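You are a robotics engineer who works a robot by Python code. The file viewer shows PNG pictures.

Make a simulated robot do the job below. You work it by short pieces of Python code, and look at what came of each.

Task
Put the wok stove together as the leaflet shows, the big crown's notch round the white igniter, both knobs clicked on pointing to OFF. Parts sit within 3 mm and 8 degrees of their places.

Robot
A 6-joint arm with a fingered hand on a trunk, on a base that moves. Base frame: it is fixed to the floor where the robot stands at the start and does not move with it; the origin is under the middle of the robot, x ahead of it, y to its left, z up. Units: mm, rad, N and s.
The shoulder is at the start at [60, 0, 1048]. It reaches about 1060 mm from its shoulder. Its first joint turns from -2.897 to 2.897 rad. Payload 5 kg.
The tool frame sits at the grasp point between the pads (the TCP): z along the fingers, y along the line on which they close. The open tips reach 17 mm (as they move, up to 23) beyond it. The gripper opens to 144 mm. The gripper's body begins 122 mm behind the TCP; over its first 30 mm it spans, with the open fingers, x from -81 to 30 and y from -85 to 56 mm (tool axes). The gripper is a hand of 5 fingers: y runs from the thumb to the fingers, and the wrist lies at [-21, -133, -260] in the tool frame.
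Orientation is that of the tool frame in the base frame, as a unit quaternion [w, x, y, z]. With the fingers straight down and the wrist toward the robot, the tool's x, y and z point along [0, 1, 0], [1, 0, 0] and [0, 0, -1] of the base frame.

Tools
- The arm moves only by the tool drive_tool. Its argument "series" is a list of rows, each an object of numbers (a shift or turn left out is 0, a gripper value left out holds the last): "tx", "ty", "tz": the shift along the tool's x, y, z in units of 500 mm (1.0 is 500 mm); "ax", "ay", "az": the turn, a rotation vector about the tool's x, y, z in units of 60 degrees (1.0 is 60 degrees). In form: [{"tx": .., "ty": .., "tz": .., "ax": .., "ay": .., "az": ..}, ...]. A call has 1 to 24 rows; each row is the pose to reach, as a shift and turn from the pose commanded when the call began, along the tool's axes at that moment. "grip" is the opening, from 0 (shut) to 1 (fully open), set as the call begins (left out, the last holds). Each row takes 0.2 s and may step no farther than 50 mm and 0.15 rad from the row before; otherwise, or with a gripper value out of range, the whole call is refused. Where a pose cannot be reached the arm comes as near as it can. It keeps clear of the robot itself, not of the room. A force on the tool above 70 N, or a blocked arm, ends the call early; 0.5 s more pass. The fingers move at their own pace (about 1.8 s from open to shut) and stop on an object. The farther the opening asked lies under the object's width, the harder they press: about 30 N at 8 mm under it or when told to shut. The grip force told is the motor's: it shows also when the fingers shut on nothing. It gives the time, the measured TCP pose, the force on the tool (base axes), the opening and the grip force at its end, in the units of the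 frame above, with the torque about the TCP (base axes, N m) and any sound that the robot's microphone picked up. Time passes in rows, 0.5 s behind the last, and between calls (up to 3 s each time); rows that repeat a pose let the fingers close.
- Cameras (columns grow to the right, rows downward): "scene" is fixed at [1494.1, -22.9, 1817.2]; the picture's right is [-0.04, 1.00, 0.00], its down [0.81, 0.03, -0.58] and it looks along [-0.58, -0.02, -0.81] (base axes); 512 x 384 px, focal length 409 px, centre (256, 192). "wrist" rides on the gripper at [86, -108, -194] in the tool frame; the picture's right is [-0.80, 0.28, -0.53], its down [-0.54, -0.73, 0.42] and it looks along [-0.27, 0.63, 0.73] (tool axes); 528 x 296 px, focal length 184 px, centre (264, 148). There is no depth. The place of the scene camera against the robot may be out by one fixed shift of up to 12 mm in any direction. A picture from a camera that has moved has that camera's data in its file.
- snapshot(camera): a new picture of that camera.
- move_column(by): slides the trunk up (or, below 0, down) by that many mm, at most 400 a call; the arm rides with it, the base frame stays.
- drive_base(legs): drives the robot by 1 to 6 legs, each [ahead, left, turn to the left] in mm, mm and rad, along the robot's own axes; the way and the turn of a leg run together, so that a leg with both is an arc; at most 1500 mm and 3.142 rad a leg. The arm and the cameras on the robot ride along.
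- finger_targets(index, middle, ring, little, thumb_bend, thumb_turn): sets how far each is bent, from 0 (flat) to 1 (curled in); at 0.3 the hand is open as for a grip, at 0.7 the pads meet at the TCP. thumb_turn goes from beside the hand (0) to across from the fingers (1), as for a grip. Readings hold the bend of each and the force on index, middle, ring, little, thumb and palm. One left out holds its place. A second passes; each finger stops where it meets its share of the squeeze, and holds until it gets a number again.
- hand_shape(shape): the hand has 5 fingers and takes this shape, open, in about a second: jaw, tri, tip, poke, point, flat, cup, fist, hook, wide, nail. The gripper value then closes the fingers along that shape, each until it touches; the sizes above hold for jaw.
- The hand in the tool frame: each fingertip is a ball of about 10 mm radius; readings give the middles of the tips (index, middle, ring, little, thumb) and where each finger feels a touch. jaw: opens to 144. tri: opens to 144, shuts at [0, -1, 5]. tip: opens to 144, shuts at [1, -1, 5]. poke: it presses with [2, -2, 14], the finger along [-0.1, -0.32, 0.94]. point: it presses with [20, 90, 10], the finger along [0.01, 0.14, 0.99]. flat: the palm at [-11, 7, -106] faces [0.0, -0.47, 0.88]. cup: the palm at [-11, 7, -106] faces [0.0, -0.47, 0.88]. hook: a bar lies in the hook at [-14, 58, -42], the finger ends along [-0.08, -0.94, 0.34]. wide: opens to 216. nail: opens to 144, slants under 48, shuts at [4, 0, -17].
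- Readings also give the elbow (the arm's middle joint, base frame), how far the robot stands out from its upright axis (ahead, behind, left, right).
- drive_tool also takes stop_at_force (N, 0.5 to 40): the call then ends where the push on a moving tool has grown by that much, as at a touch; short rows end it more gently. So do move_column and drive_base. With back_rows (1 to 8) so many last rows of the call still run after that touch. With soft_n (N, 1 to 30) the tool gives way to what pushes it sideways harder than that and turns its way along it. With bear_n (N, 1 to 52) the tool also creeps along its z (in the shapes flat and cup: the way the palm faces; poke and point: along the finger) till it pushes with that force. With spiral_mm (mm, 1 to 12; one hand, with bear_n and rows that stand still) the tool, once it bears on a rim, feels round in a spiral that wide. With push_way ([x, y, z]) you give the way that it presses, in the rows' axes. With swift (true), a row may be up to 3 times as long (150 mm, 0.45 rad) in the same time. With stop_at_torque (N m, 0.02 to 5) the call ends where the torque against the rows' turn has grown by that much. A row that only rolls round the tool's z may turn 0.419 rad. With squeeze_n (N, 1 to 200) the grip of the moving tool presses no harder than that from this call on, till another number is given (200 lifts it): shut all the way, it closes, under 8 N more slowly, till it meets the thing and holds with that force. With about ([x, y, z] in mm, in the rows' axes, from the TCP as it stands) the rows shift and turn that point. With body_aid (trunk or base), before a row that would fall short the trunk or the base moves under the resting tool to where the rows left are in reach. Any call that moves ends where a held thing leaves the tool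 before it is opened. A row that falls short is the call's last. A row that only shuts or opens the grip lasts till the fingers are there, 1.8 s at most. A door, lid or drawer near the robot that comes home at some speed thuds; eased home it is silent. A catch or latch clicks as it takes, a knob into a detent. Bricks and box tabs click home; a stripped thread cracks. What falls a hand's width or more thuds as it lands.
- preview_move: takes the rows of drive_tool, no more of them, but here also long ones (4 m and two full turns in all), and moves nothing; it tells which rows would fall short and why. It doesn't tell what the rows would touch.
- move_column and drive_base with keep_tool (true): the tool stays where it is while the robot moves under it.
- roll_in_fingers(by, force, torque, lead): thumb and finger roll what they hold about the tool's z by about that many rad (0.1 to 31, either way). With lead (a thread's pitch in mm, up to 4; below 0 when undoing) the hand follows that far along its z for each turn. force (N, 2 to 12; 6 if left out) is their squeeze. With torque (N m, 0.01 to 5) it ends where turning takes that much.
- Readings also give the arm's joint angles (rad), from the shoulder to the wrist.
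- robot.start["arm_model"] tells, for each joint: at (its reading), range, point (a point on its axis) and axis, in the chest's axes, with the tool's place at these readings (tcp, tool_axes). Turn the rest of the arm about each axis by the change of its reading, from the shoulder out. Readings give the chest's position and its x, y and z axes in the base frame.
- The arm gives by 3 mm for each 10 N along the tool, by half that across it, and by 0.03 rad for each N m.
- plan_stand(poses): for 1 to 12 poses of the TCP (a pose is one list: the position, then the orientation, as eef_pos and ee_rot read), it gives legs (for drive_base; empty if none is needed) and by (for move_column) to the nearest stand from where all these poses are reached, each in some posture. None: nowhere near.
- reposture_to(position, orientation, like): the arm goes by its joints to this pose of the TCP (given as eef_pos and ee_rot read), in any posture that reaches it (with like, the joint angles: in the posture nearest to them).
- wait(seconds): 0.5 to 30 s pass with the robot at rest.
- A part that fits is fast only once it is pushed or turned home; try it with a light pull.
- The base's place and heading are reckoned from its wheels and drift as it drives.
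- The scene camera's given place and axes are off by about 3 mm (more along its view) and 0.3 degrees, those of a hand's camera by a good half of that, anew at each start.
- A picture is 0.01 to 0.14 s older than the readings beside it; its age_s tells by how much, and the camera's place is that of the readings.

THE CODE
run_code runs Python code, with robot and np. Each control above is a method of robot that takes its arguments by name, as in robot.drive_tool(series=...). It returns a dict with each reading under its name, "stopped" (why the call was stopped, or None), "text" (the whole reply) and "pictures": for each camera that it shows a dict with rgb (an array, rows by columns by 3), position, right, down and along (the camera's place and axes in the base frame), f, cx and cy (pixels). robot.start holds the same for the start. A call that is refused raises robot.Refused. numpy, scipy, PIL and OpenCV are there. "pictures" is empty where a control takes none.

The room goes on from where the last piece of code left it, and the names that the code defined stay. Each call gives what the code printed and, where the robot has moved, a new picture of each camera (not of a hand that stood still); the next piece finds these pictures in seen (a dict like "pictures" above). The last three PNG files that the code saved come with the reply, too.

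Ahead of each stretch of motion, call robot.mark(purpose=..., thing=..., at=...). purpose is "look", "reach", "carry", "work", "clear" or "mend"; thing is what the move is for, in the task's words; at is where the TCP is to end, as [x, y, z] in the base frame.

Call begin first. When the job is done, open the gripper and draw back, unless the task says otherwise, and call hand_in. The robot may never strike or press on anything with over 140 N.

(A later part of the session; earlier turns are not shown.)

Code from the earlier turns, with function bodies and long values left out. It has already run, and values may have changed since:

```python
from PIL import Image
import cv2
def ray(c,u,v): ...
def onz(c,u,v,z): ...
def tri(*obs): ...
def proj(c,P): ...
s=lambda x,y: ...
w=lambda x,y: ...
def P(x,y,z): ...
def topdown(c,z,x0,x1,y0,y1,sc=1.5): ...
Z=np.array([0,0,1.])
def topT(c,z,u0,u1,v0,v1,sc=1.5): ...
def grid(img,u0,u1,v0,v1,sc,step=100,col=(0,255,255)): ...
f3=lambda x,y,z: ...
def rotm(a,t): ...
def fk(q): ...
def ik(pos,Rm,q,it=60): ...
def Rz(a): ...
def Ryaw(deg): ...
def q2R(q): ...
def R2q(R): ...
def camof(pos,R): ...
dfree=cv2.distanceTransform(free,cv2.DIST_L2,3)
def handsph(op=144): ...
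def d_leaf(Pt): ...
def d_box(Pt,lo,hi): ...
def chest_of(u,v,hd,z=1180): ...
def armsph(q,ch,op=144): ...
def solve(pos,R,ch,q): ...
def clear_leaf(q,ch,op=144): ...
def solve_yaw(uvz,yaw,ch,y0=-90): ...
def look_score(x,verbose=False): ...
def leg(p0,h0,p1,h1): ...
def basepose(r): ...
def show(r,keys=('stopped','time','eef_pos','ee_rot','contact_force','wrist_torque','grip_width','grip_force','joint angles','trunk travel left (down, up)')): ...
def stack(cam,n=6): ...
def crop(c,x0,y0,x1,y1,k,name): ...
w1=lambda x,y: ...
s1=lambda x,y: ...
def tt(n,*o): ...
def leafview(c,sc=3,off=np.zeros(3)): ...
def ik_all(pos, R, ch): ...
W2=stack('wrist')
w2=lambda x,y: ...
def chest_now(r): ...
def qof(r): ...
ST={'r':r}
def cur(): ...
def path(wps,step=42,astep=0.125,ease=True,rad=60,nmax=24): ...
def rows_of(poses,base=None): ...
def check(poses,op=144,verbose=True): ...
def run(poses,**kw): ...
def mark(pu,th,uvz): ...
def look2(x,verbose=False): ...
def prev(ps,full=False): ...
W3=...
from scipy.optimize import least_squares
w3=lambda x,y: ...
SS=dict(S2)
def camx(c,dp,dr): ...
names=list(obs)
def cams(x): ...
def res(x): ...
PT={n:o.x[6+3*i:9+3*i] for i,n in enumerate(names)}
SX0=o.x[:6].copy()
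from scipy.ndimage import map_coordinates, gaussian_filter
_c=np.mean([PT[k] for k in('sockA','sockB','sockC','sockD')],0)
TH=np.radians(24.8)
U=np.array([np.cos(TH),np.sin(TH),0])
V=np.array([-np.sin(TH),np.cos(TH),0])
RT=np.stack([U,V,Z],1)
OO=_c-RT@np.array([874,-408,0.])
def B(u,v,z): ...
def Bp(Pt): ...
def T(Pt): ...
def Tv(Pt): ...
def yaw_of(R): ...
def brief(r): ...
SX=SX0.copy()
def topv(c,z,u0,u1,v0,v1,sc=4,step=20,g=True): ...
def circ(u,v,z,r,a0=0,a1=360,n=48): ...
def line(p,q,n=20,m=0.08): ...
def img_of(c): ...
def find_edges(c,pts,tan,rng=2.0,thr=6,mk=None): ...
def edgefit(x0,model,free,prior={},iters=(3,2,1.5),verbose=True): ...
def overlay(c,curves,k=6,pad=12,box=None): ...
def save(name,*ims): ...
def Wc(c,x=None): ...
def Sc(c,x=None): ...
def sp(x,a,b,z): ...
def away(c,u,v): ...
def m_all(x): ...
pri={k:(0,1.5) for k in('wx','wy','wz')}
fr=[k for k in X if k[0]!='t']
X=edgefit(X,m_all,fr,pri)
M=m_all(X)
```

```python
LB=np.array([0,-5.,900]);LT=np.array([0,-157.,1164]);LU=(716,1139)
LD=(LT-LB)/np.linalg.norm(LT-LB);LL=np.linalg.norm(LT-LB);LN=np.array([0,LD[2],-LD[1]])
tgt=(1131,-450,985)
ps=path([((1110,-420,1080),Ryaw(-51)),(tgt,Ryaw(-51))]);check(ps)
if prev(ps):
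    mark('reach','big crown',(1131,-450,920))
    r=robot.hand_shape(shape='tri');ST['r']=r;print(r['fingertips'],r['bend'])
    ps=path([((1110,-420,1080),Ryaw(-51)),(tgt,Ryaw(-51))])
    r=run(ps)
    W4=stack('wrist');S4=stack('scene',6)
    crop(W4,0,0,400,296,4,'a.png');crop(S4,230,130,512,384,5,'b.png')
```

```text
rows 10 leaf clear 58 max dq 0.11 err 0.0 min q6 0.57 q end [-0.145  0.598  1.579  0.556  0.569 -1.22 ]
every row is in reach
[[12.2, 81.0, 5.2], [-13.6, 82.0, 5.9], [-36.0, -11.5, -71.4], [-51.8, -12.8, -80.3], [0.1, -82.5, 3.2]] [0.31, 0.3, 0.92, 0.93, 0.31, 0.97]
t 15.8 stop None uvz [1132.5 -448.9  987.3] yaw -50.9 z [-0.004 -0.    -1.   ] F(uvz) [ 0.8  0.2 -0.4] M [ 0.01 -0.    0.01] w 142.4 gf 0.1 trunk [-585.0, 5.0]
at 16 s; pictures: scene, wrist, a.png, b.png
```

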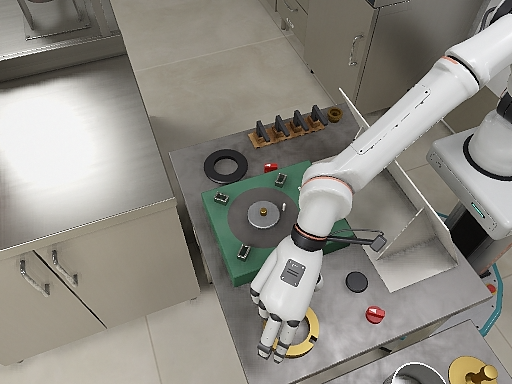

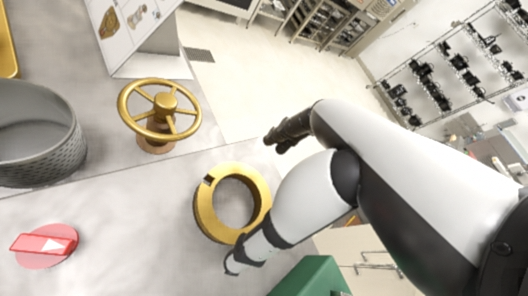

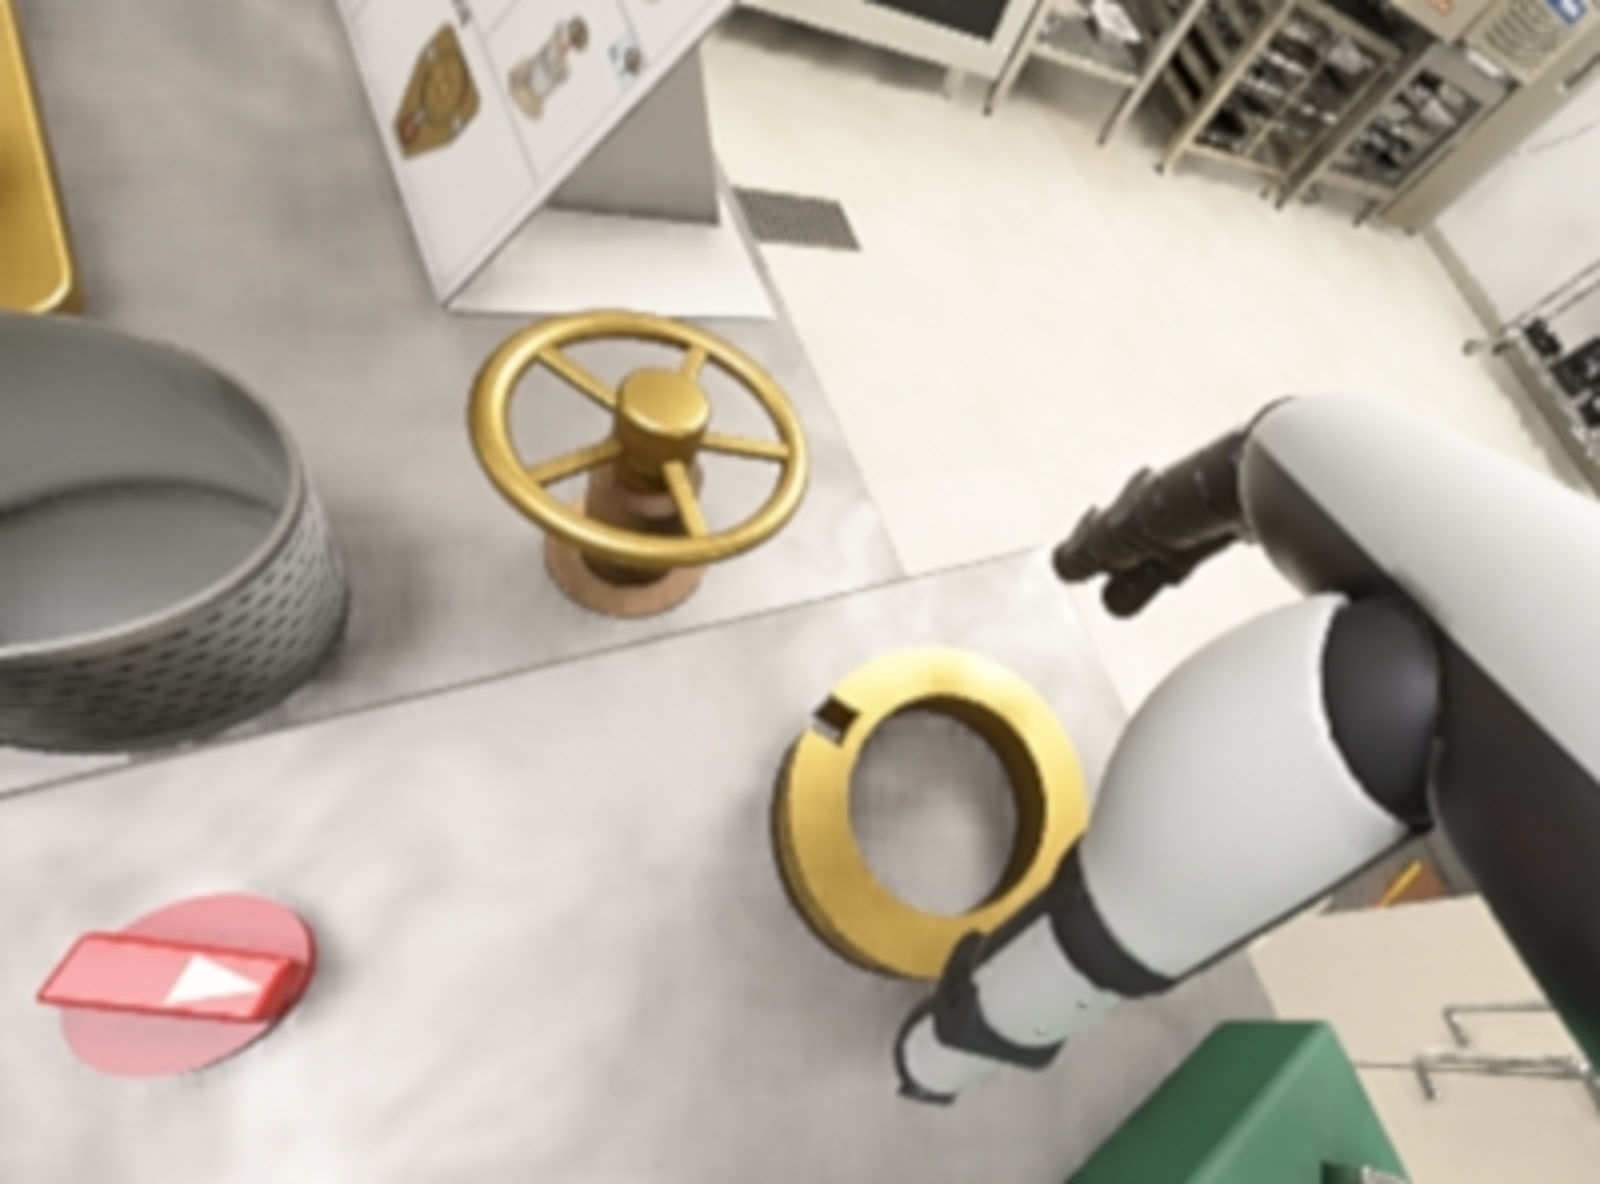

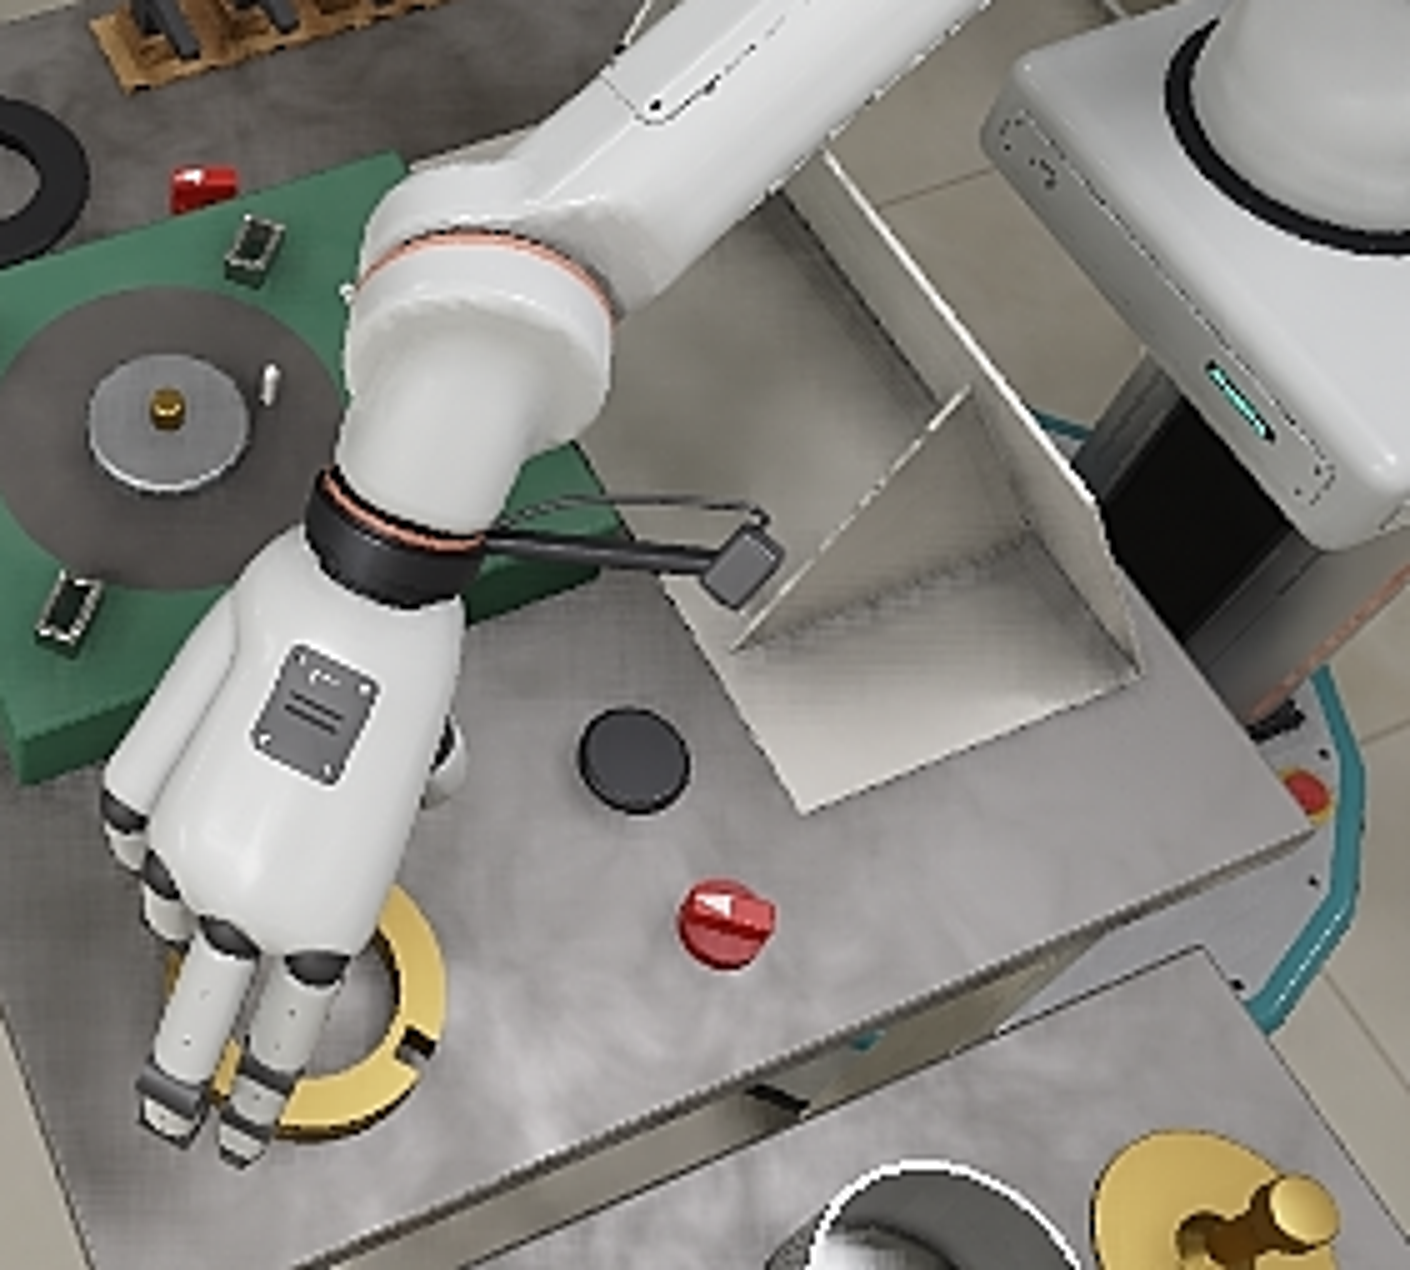

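```python
def img_of(c):
    im=c['f32'] if 'f32' in c else np.asarray(c['rgb'],np.float32)
    return (im/255.)**2.2*255
def m_all2(x):
    L=m_all(x);S=Sc(SS,x);D=Wc(W4,x);A=Wc(W2,x);C=Wc(W3,x)
    L+=[('Dcro',D,circ(x['cu'],x['cv'],x['cz'],x['cro'],55,385,44),dfree),('Dcri',D,circ(x['cu'],x['cv'],x['cz'],x['cri'],n=40),dfree)]
    a=away(A,x['cu'],x['cv']);L+=[('Acb',A,circ(x['cu'],x['cv'],x['tz'],x['cro'],a+130,a+230,12),dfree)]
    a=away(D,x['cu'],x['cv']);L+=[('Dcb',D,circ(x['cu'],x['cv'],x['tz'],x['cri'],a-60,a+60,14),dfree)]
    a=away(S,x['cu'],x['cv']);L+=[('Scb',S,circ(x['cu'],x['cv'],x['tz'],x['cri'],a-50,a+50,10),None)]
    a=away(C,x['cu'],x['cv']);L+=[('Ccb',C,circ(x['cu'],x['cv'],x['tz'],x['cri'],a-50,a+50,10),None)]
    L+=[('Dup',D,line(sp(x,x['hw'],x['vb'],x['bz']),sp(x,x['hw'],x['vb']+60,x['bz']),8),dfree),('Dvb',D,line(sp(x,x['hw'],x['vb'],x['bz']),sp(x,x['hw']-40,x['vb'],x['bz']),8),dfree)]
    return L
save('a.png',overlay(Wc(W4),[m[2] for m in m_all2(X) if m[0][0]=='D'],7))
X['tz']=898
X=edgefit(X,m_all2,fr+['tz'],pri,iters=(4,3,2,1.5))
save('b.png',overlay(Wc(W4),[m[2] for m in m_all2(X) if m[0][0]=='D'],7),topv(Wc(W4),X['cz'],1055,1205,-525,-375,5,10))
```

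```text
wx=-2.20(1.87)  wy=0.92(0.80)  wz=-2.83(3.00)  wa=-0.04(0.08)  wb=0.03(0.06)  wc=0.08(0.09)  sx=4.77(2.76)  sy=17.32(2.78)  sz=-9.98(3.40)  sa=-0.31(0.15)  sb=0.36(0.16)  sc=1.17(0.13)  bu=874.65(1.56)  bv=-405.45(2.06)  bz=969.49(3.07)  bth=-0.30(0.14)  hw=123.40(0.24)  vb=-119.52(0.30)  vf=182.05(0.33)  rd=87.46(0.18)  hz=981.09(3.11)  hr=38.42(0.18)  cu=1129.79(1.61)  cv=-443.68(1.89)  cz=929.39(3.05)  cro=60.09(0.15)  cri=40.37(0.11)  ru=642.58(1.72)  rv=-426.41(2.45)  rz=910.25(3.35)  rro=62.94(0.33)  rri=32.96(0.35)  pu=1086.36(1.27)  pv=-255.10(1.74)  pz=910.99(3.20)  pr=25.67(0.28)  tz=902.51(3.09)
Sum:20 -0.39/0.32  Svf:20 0.08/0.16  Sup:20 -0.09/0.28  Svb:20 -0.14/0.17  Sdisc:47 -0.05/0.39  Shub:20 0.05/0.11  Aum:13 0.05/0.37  Aup:16 0.21/0.08  Avb:18 0.12/0.11  Adisc:48 -0.07/0.31  Ahub:30 -0.06/0.15  Cup:20 -1.13/0.22  Cvf:14 -0.12/0.19  Cdisc:16 0.61/0.31  Scro:36 0.23/0.14  Scri:30 0.03/0.14  Acro:36 -0.09/0.31  Acri:30 0.18/0.21  Ccro:35 -0.27/0.14  Ccri:30 0.26/0.24  Srro:24 0.01/0.13  Srri:14 -0.06/0.26  Arro:24 -0.01/0.13  Arri:14 0.12/0.32  Scap:14 -0.00/0.05  Ccap:14 0.00/0.10  Dcro:28 -0.01/0.14  Dcri:38 -0.06/0.29  Acb:12 -0.21/0.11  Dcb:14 -0.18/0.16  Scb:10 -0.05/0.11  Ccb:9 0.12/0.20  Dup:8 0.16/0.78  Dvb:8 -0.14/0.16
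at 16 s; pictures: a.png, b.png
```

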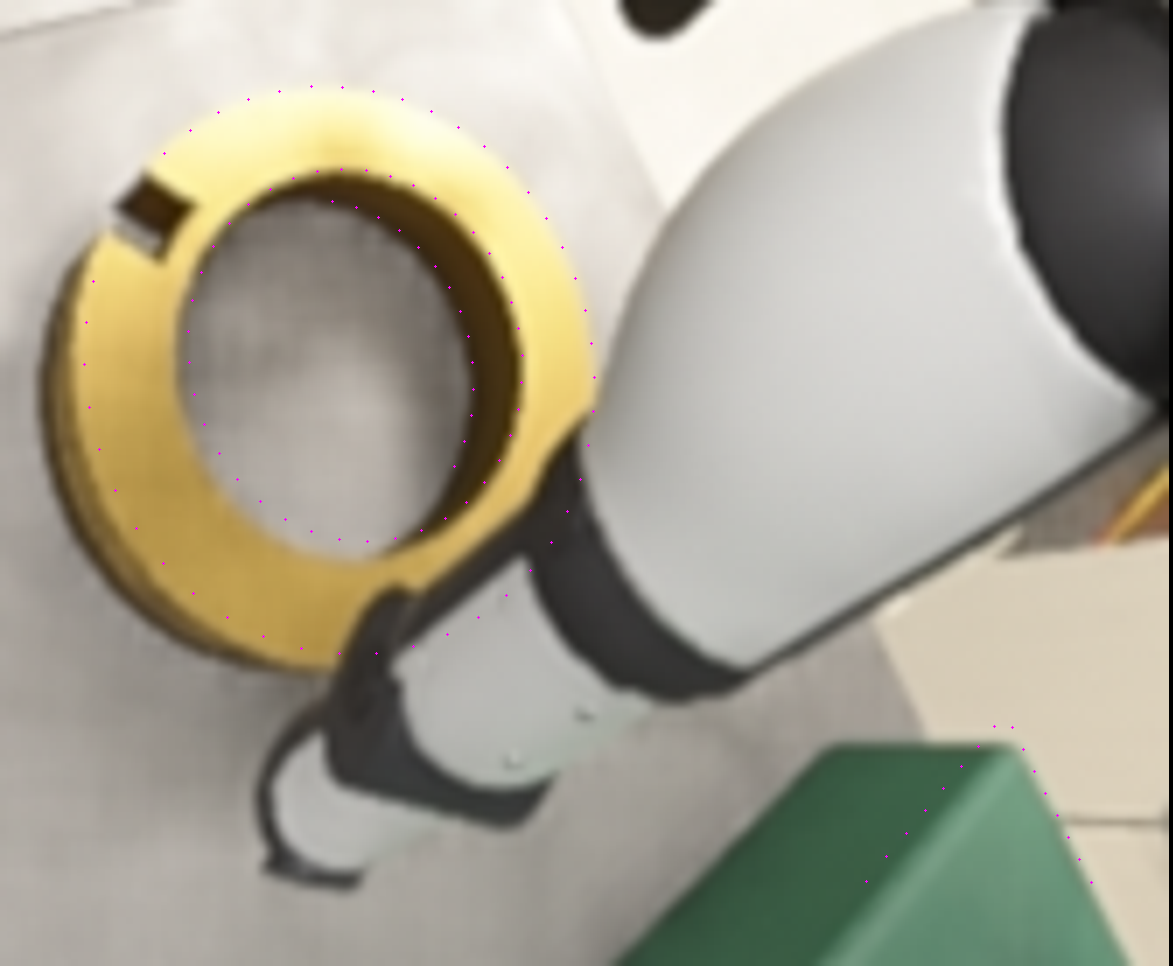

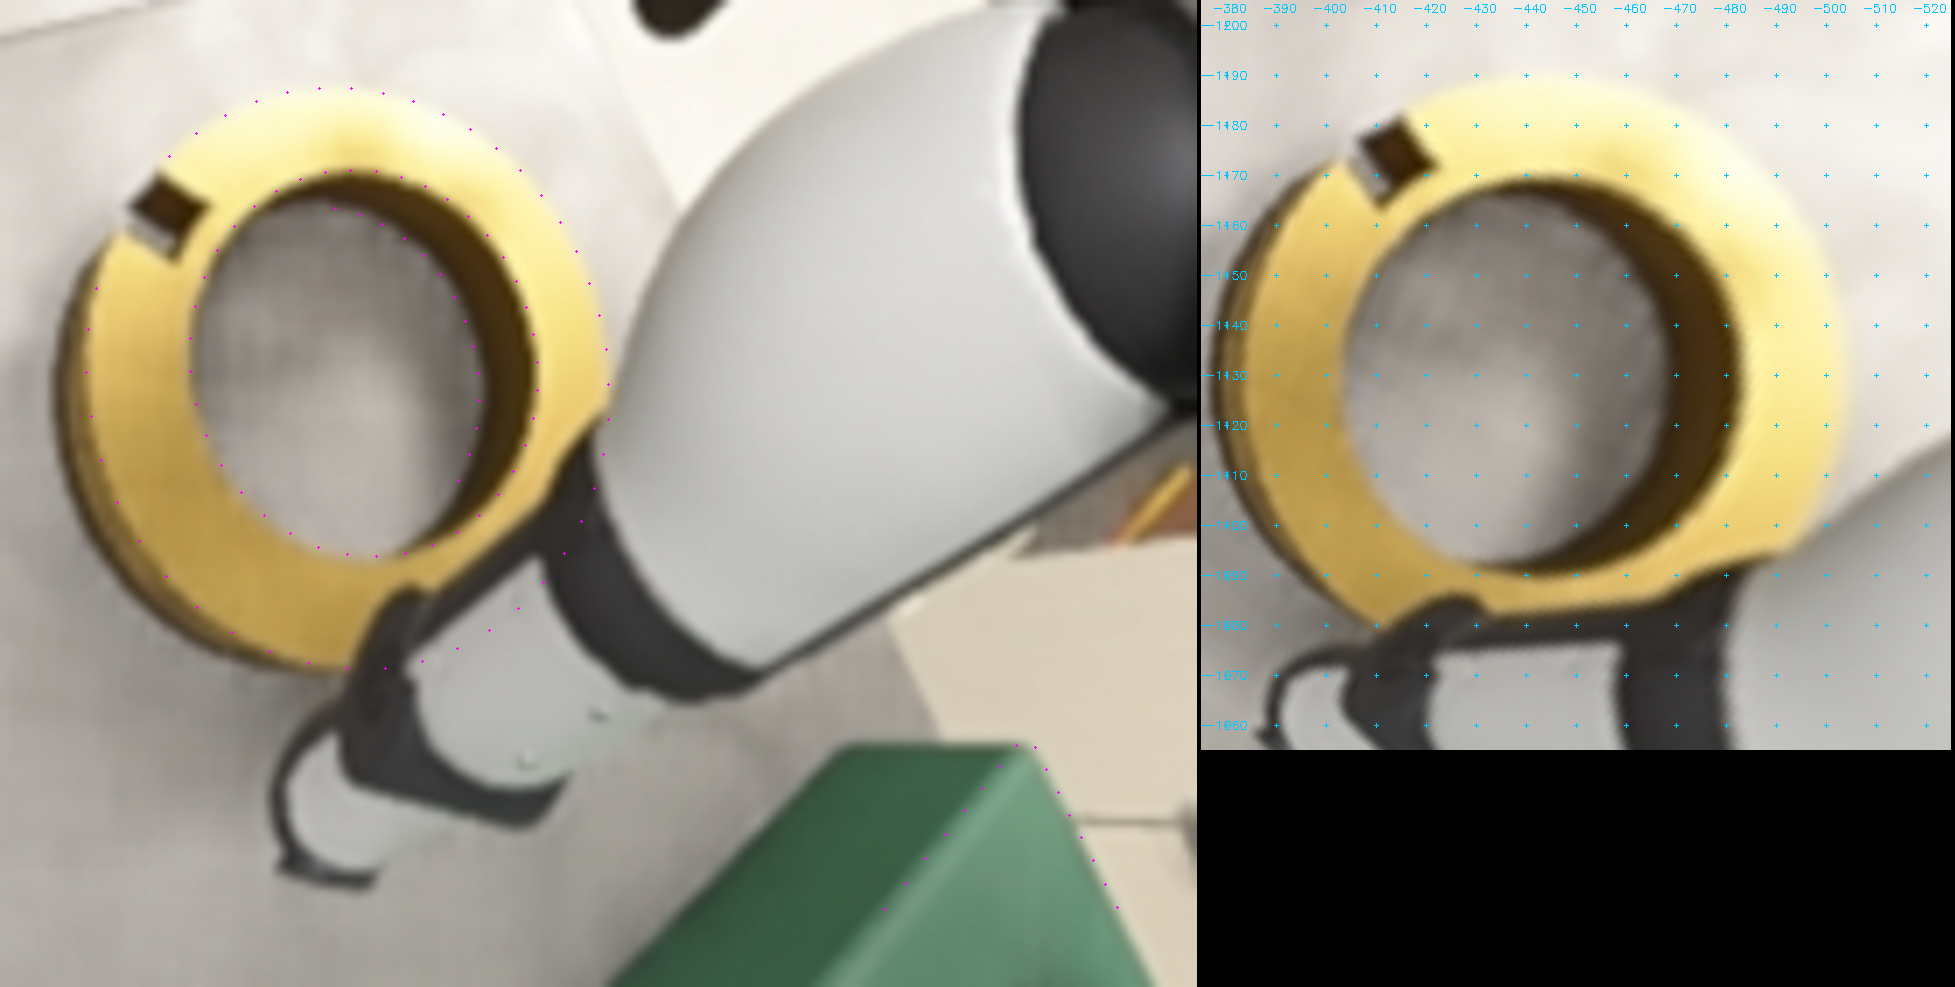

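```python
def grip(g,n=1,**kw):
    r=robot.drive_tool(series=[{} for i in range(n)],grip=g,**kw);ST['r']=r;brief(r);print('  tips',r['fingertips'],'ff',r['finger forces']);return r
mark('reach','big crown',(1130,-444.5,921))
r=run(path([((1130,-444.5,921),Ryaw(-51))],step=30))
r=grip(0.0)
print(r['text'])
```

```text
t 17.0 stop None uvz [1129.3 -446.9  920.8] yaw -50.7 z [ 0.006 -0.001 -1.   ] F(uvz) [0.4 0.6 0. ] M [-0.01 -0.02  0.03] w 142.4 gf 0.0 trunk [-585.0, 5.0]
t 19.6 stop None uvz [1129.2 -444.5  919.6] yaw -50.8 z [ 0.002 -0.002 -1.   ] F(uvz) [-0.2 -0.7  1. ] M [0.04 0.02 0.06] w 111.9 gf 30.2 trunk [-585.0, 5.0]
   ['mean force: [-0.11, -0.05, -0.06]', 'touch: [[11.5, 61.4, 5.9], [-10.0, 60.9, 6.2], -, -, [-1.2, -57.0, 3.8]]']
  tips [[12.0, 68.2, 6.3], [-13.5, 66.9, 6.4], [-36.4, -8.6, -92.0], [-52.2, -8.2, -100.7], [-0.3, -65.3, 4.1]] ff [14.5, 14.3, 0.1, 0.0, 28.6, 0.1]
time: 19.6
eef_pos: [1215.9, 47.1, 919.6]
ee_rot: [0.001, 0.848, 0.53, 0.001]
contact_force: [0.1, -0.7, 1.0]
mean force: [-0.11, -0.05, -0.06]
wrist_torque: [0.03, 0.04, 0.06]
grip_width: 111.9
grip_force: 30.2
shape: tri
bend: [0.38, 0.38, 1.0, 1.0, 0.41, 0.99]
finger forces: [14.5, 14.3, 0.1, 0.0, 28.6, 0.1]
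fingertips: [[12.0, 68.2, 6.3], [-13.5, 66.9, 6.4], [-36.4, -8.6, -92.0], [-52.2, -8.2, -100.7], [-0.3, -65.3, 4.1]]
touch: [[11.5, 61.4, 5.9], [-10.0, 60.9, 6.2], -, -, [-1.2, -57.0, 3.8]]
joint angles: [-0.141, 0.682, 0.0, 1.618, 0.778, 0.473, -1.415]
elbow: [901.6, 365.2, 1425.6]
joints allow a turn about the tool's z of: [0.175, -1.396]
trunk travel left (down, up): [-585.0, 5.0]
robot x, y, heading: [736.8, 630.0, -1.13]
stands out: [829.0, 319.0, 319.0, 319.0]
chest position: [738.9, 629.1, 1176.2]
chest axes: [[0.4266, -0.9044, -0.0016], [0.9044, 0.4266, -0.0008], [0.0014, -0.0011, 1.0]]
at 20 s; pictures: scene, wrist
```

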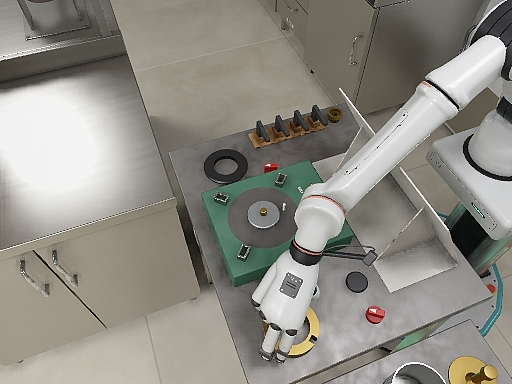

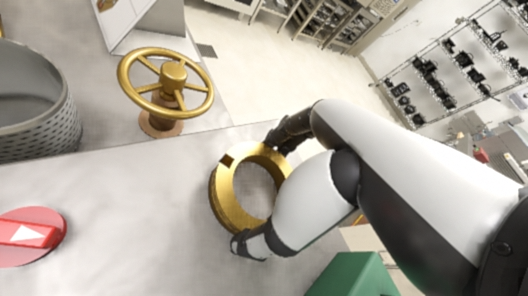

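```python
_s=robot.snapshot(camera='wrist');print({k:v for k,v in _s.items() if k not in('pictures','text')})
W5=stack('wrist');R5=ST['r']
tgt=(875,-406,1032)
ps=path([((1128,-444,1020),Ryaw(-48)),((1030,-430,1048),Ryaw(-25)),(tgt,Ryaw(2.6))],step=36,rad=45);check(ps)
if prev(ps):
    mark('carry','big crown',(875,-406,988))
    r=run(ps);print(r['fingertips'],r['finger forces'],r.get('touch'))
    W6=stack('wrist');S6=stack('scene',6);R6=r
    crop(W6,60,60,380,296,5,'a.png');crop(S6,180,120,380,300,7,'b.png')
```

```text
{'stopped': None, 'taken': ''}
rows 12 leaf clear 103 max dq 0.18 err 0.0001 min q6 0.5 q end [ 0.301  0.822  1.079  0.038  1.814 -2.604]
every row is in reach
t 23.3 stop None uvz [ 875.6 -408.1 1033.9] yaw 2.8 z [ 0.004 -0.002 -1.   ] F(uvz) [ 0.  -0.2 -5.3] M [-0.02  0.01 -0.03] w 110.4 gf 29.9 trunk [-585.0, 5.0]
   ['touch: [[11.3, 61.5, 6.1], [-10.9, 59.9, 6.0], -, -, [0.5, -56.6, 3.5]]']
[[12.9, 67.7, 5.9], [-13.5, 66.9, 6.4], [-36.5, -6.2, -92.8], [-52.2, -8.2, -100.7], [0.5, -64.3, 3.8]] [14.6, 14.2, 0.1, 0.0, 29.0, 0.0] [[11.3, 61.5, 6.1], [-10.9, 59.9, 6.0], None, None, [0.5, -56.6, 3.5]]
at 23 s; pictures: scene, wrist, a.png, b.png
```

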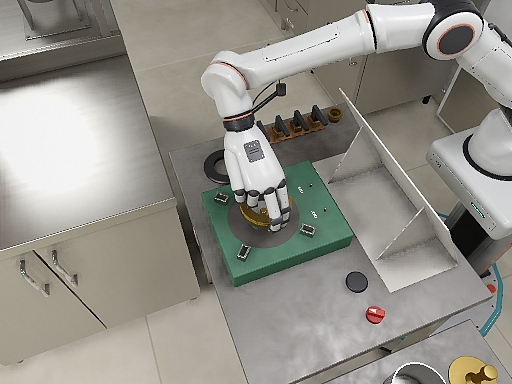

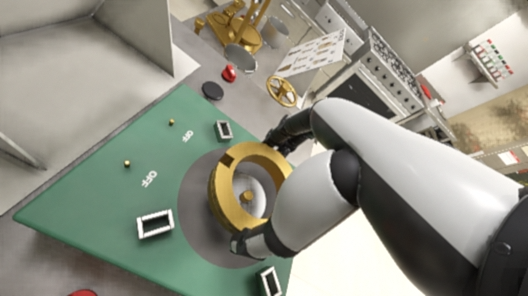

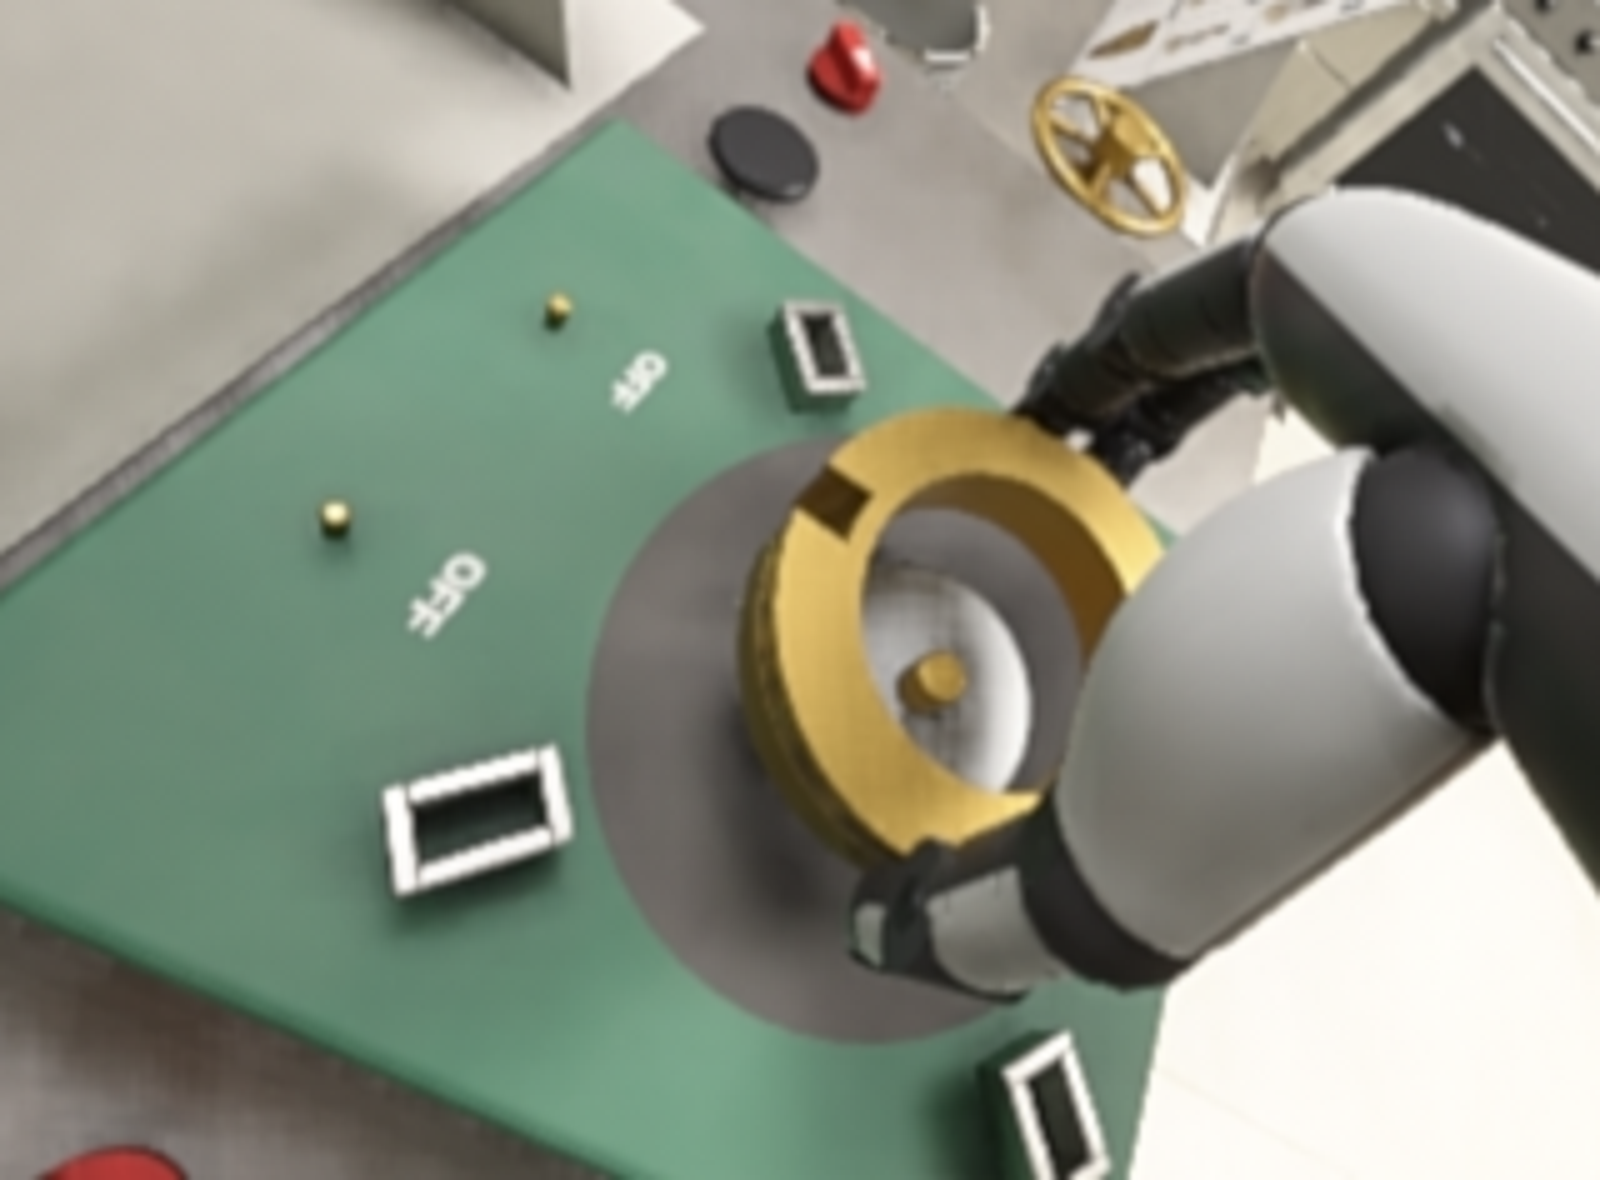

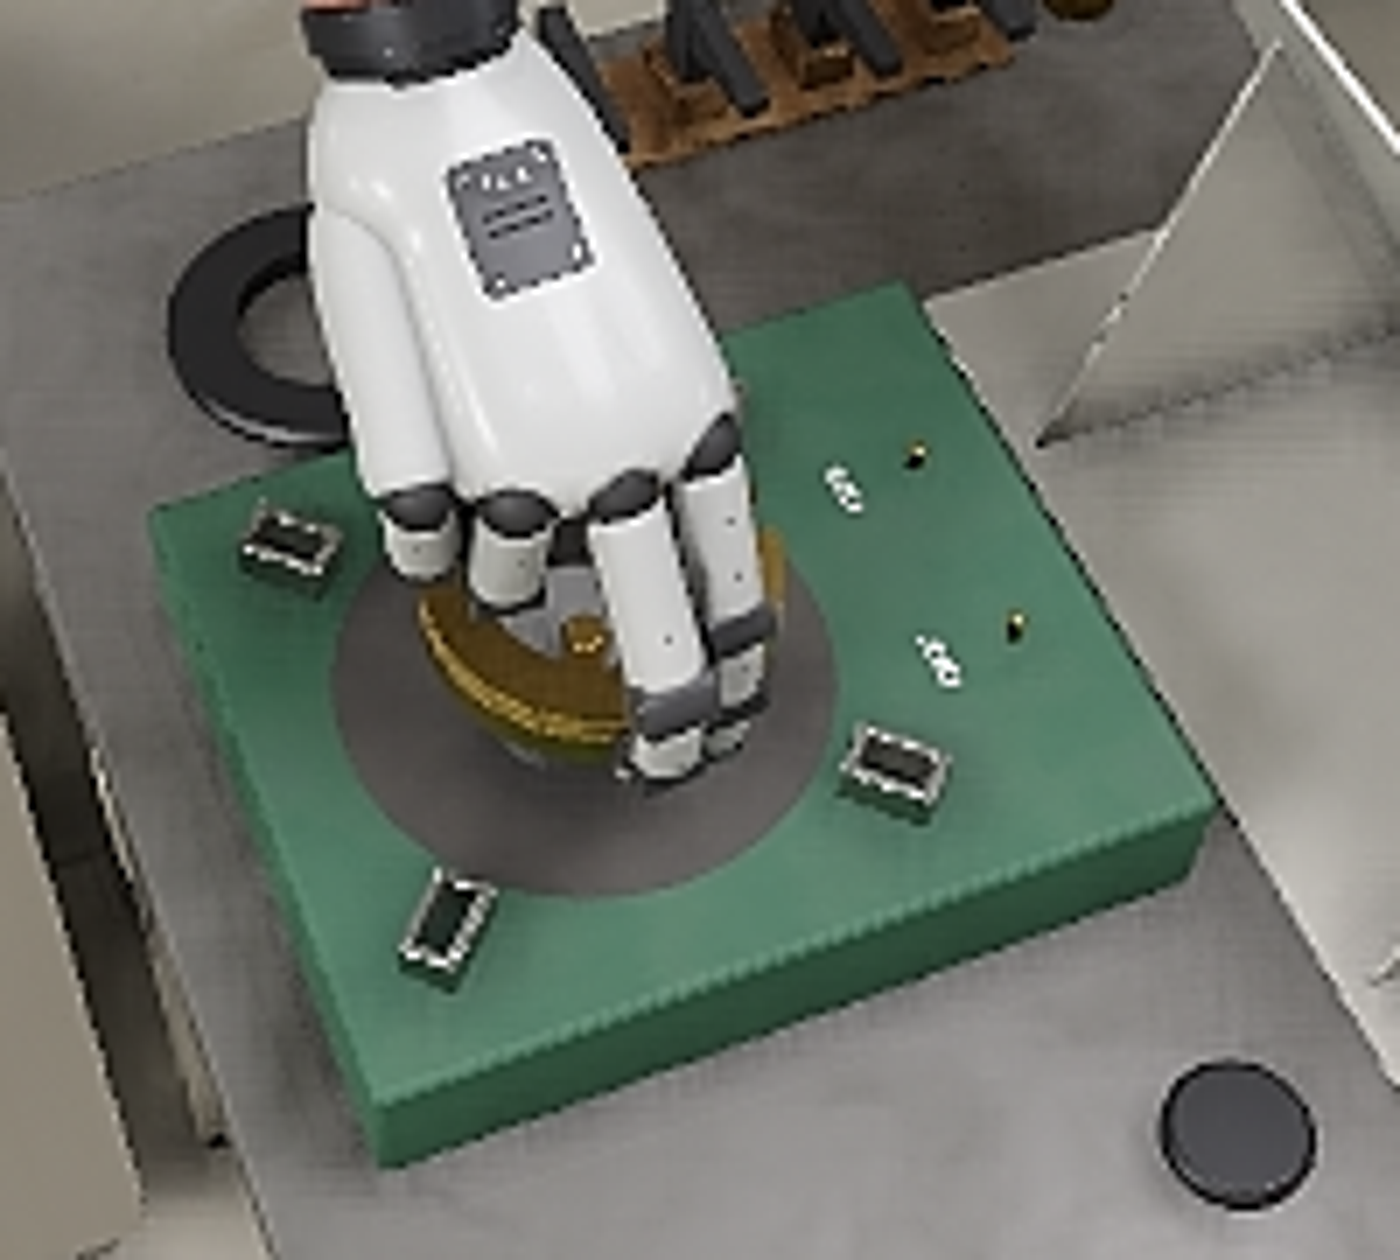

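```python
def mk_of(polys):
    m=np.ones((296,528),np.uint8)
    for pl in polys: cv2.fillPoly(m,[np.array(pl).astype(np.int32)],0)
    m[0]=m[-1]=0;m[:,0]=m[:,-1]=0
    return cv2.distanceTransform(m,cv2.DIST_L2,3)+2
def cp(pl,x0,y0,k): return np.array(pl,float)/k+[x0,y0]
hand6=cp([(1015,410),(1045,350),(1130,275),(1250,240),(1300,190),(1400,190),(2400,600),(2400,1180),(1600,1180),(1490,740),(1190,975),(1130,995),(1010,1005),(850,960),(850,890),(930,840),(1040,810),(1070,700),(1130,590),(1170,545),(1130,490)],60,60,5)
crown6=cp([(735,640),(790,505),(850,440),(950,402),(1050,425),(1175,545),(1130,600),(1080,690),(1040,590),(940,505),(885,560),(875,650),(940,770),(1040,800),(900,870),(800,810)],60,60,5)
mk6=mk_of([hand6,crown6]);mk6h=mk_of([hand6])
X.update(kz=987,kr=112.5,ka=17.5,kb=11,kc=13,kd=6.5)
def sock(x,ang,a,b,n=(4,3)):
    t=np.radians(ang);e=np.array([np.cos(t),np.sin(t)]);f=np.array([-e[1],e[0]]);c=e*x['kr']
    Q=[sp(x,*(c+e*i*a+f*j*b),x['kz']) for i,j in((1,1),(-1,1),(-1,-1),(1,-1))]
    L=[line(Q[i],Q[(i+1)%4],n[i%2],0.25) for i in range(4)]
    return np.vstack([l[0] for l in L]),np.vstack([l[1] for l in L])
def m_stove(x,c,mk,nm,edges='um vf up',socks=(45,135,225)):
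    bz=x['bz'];hw=x['hw'];L=[(nm+'disc',c,circ(x['bu'],x['bv'],bz,x['rd'],n=60),mk)]
    if 'vf' in edges:L+=[(nm+'vf',c,line(sp(x,-hw,x['vf'],bz),sp(x,hw,x['vf'],bz)),mk)]
    if 'up' in edges:L+=[(nm+'up',c,line(sp(x,hw,x['vb'],bz),sp(x,hw,x['vf'],bz)),mk)]
    for a in socks: L+=[(nm+'ko%d'%a,c,sock(x,a,x['ka'],x['kb']),mk),(nm+'ki%d'%a,c,sock(x,a,x['kc'],x['kd']),mk)]
    return L
save('a.png',overlay(Wc(W6),[m[2] for m in m_stove(X,Wc(W6),mk6,'E')],5,box=(0,70,330,296)))
save('b.png',topv(Wc(W6),987,760,980,-510,-240,5,10))
```

```text
at 23 s; pictures: a.png, b.png
```

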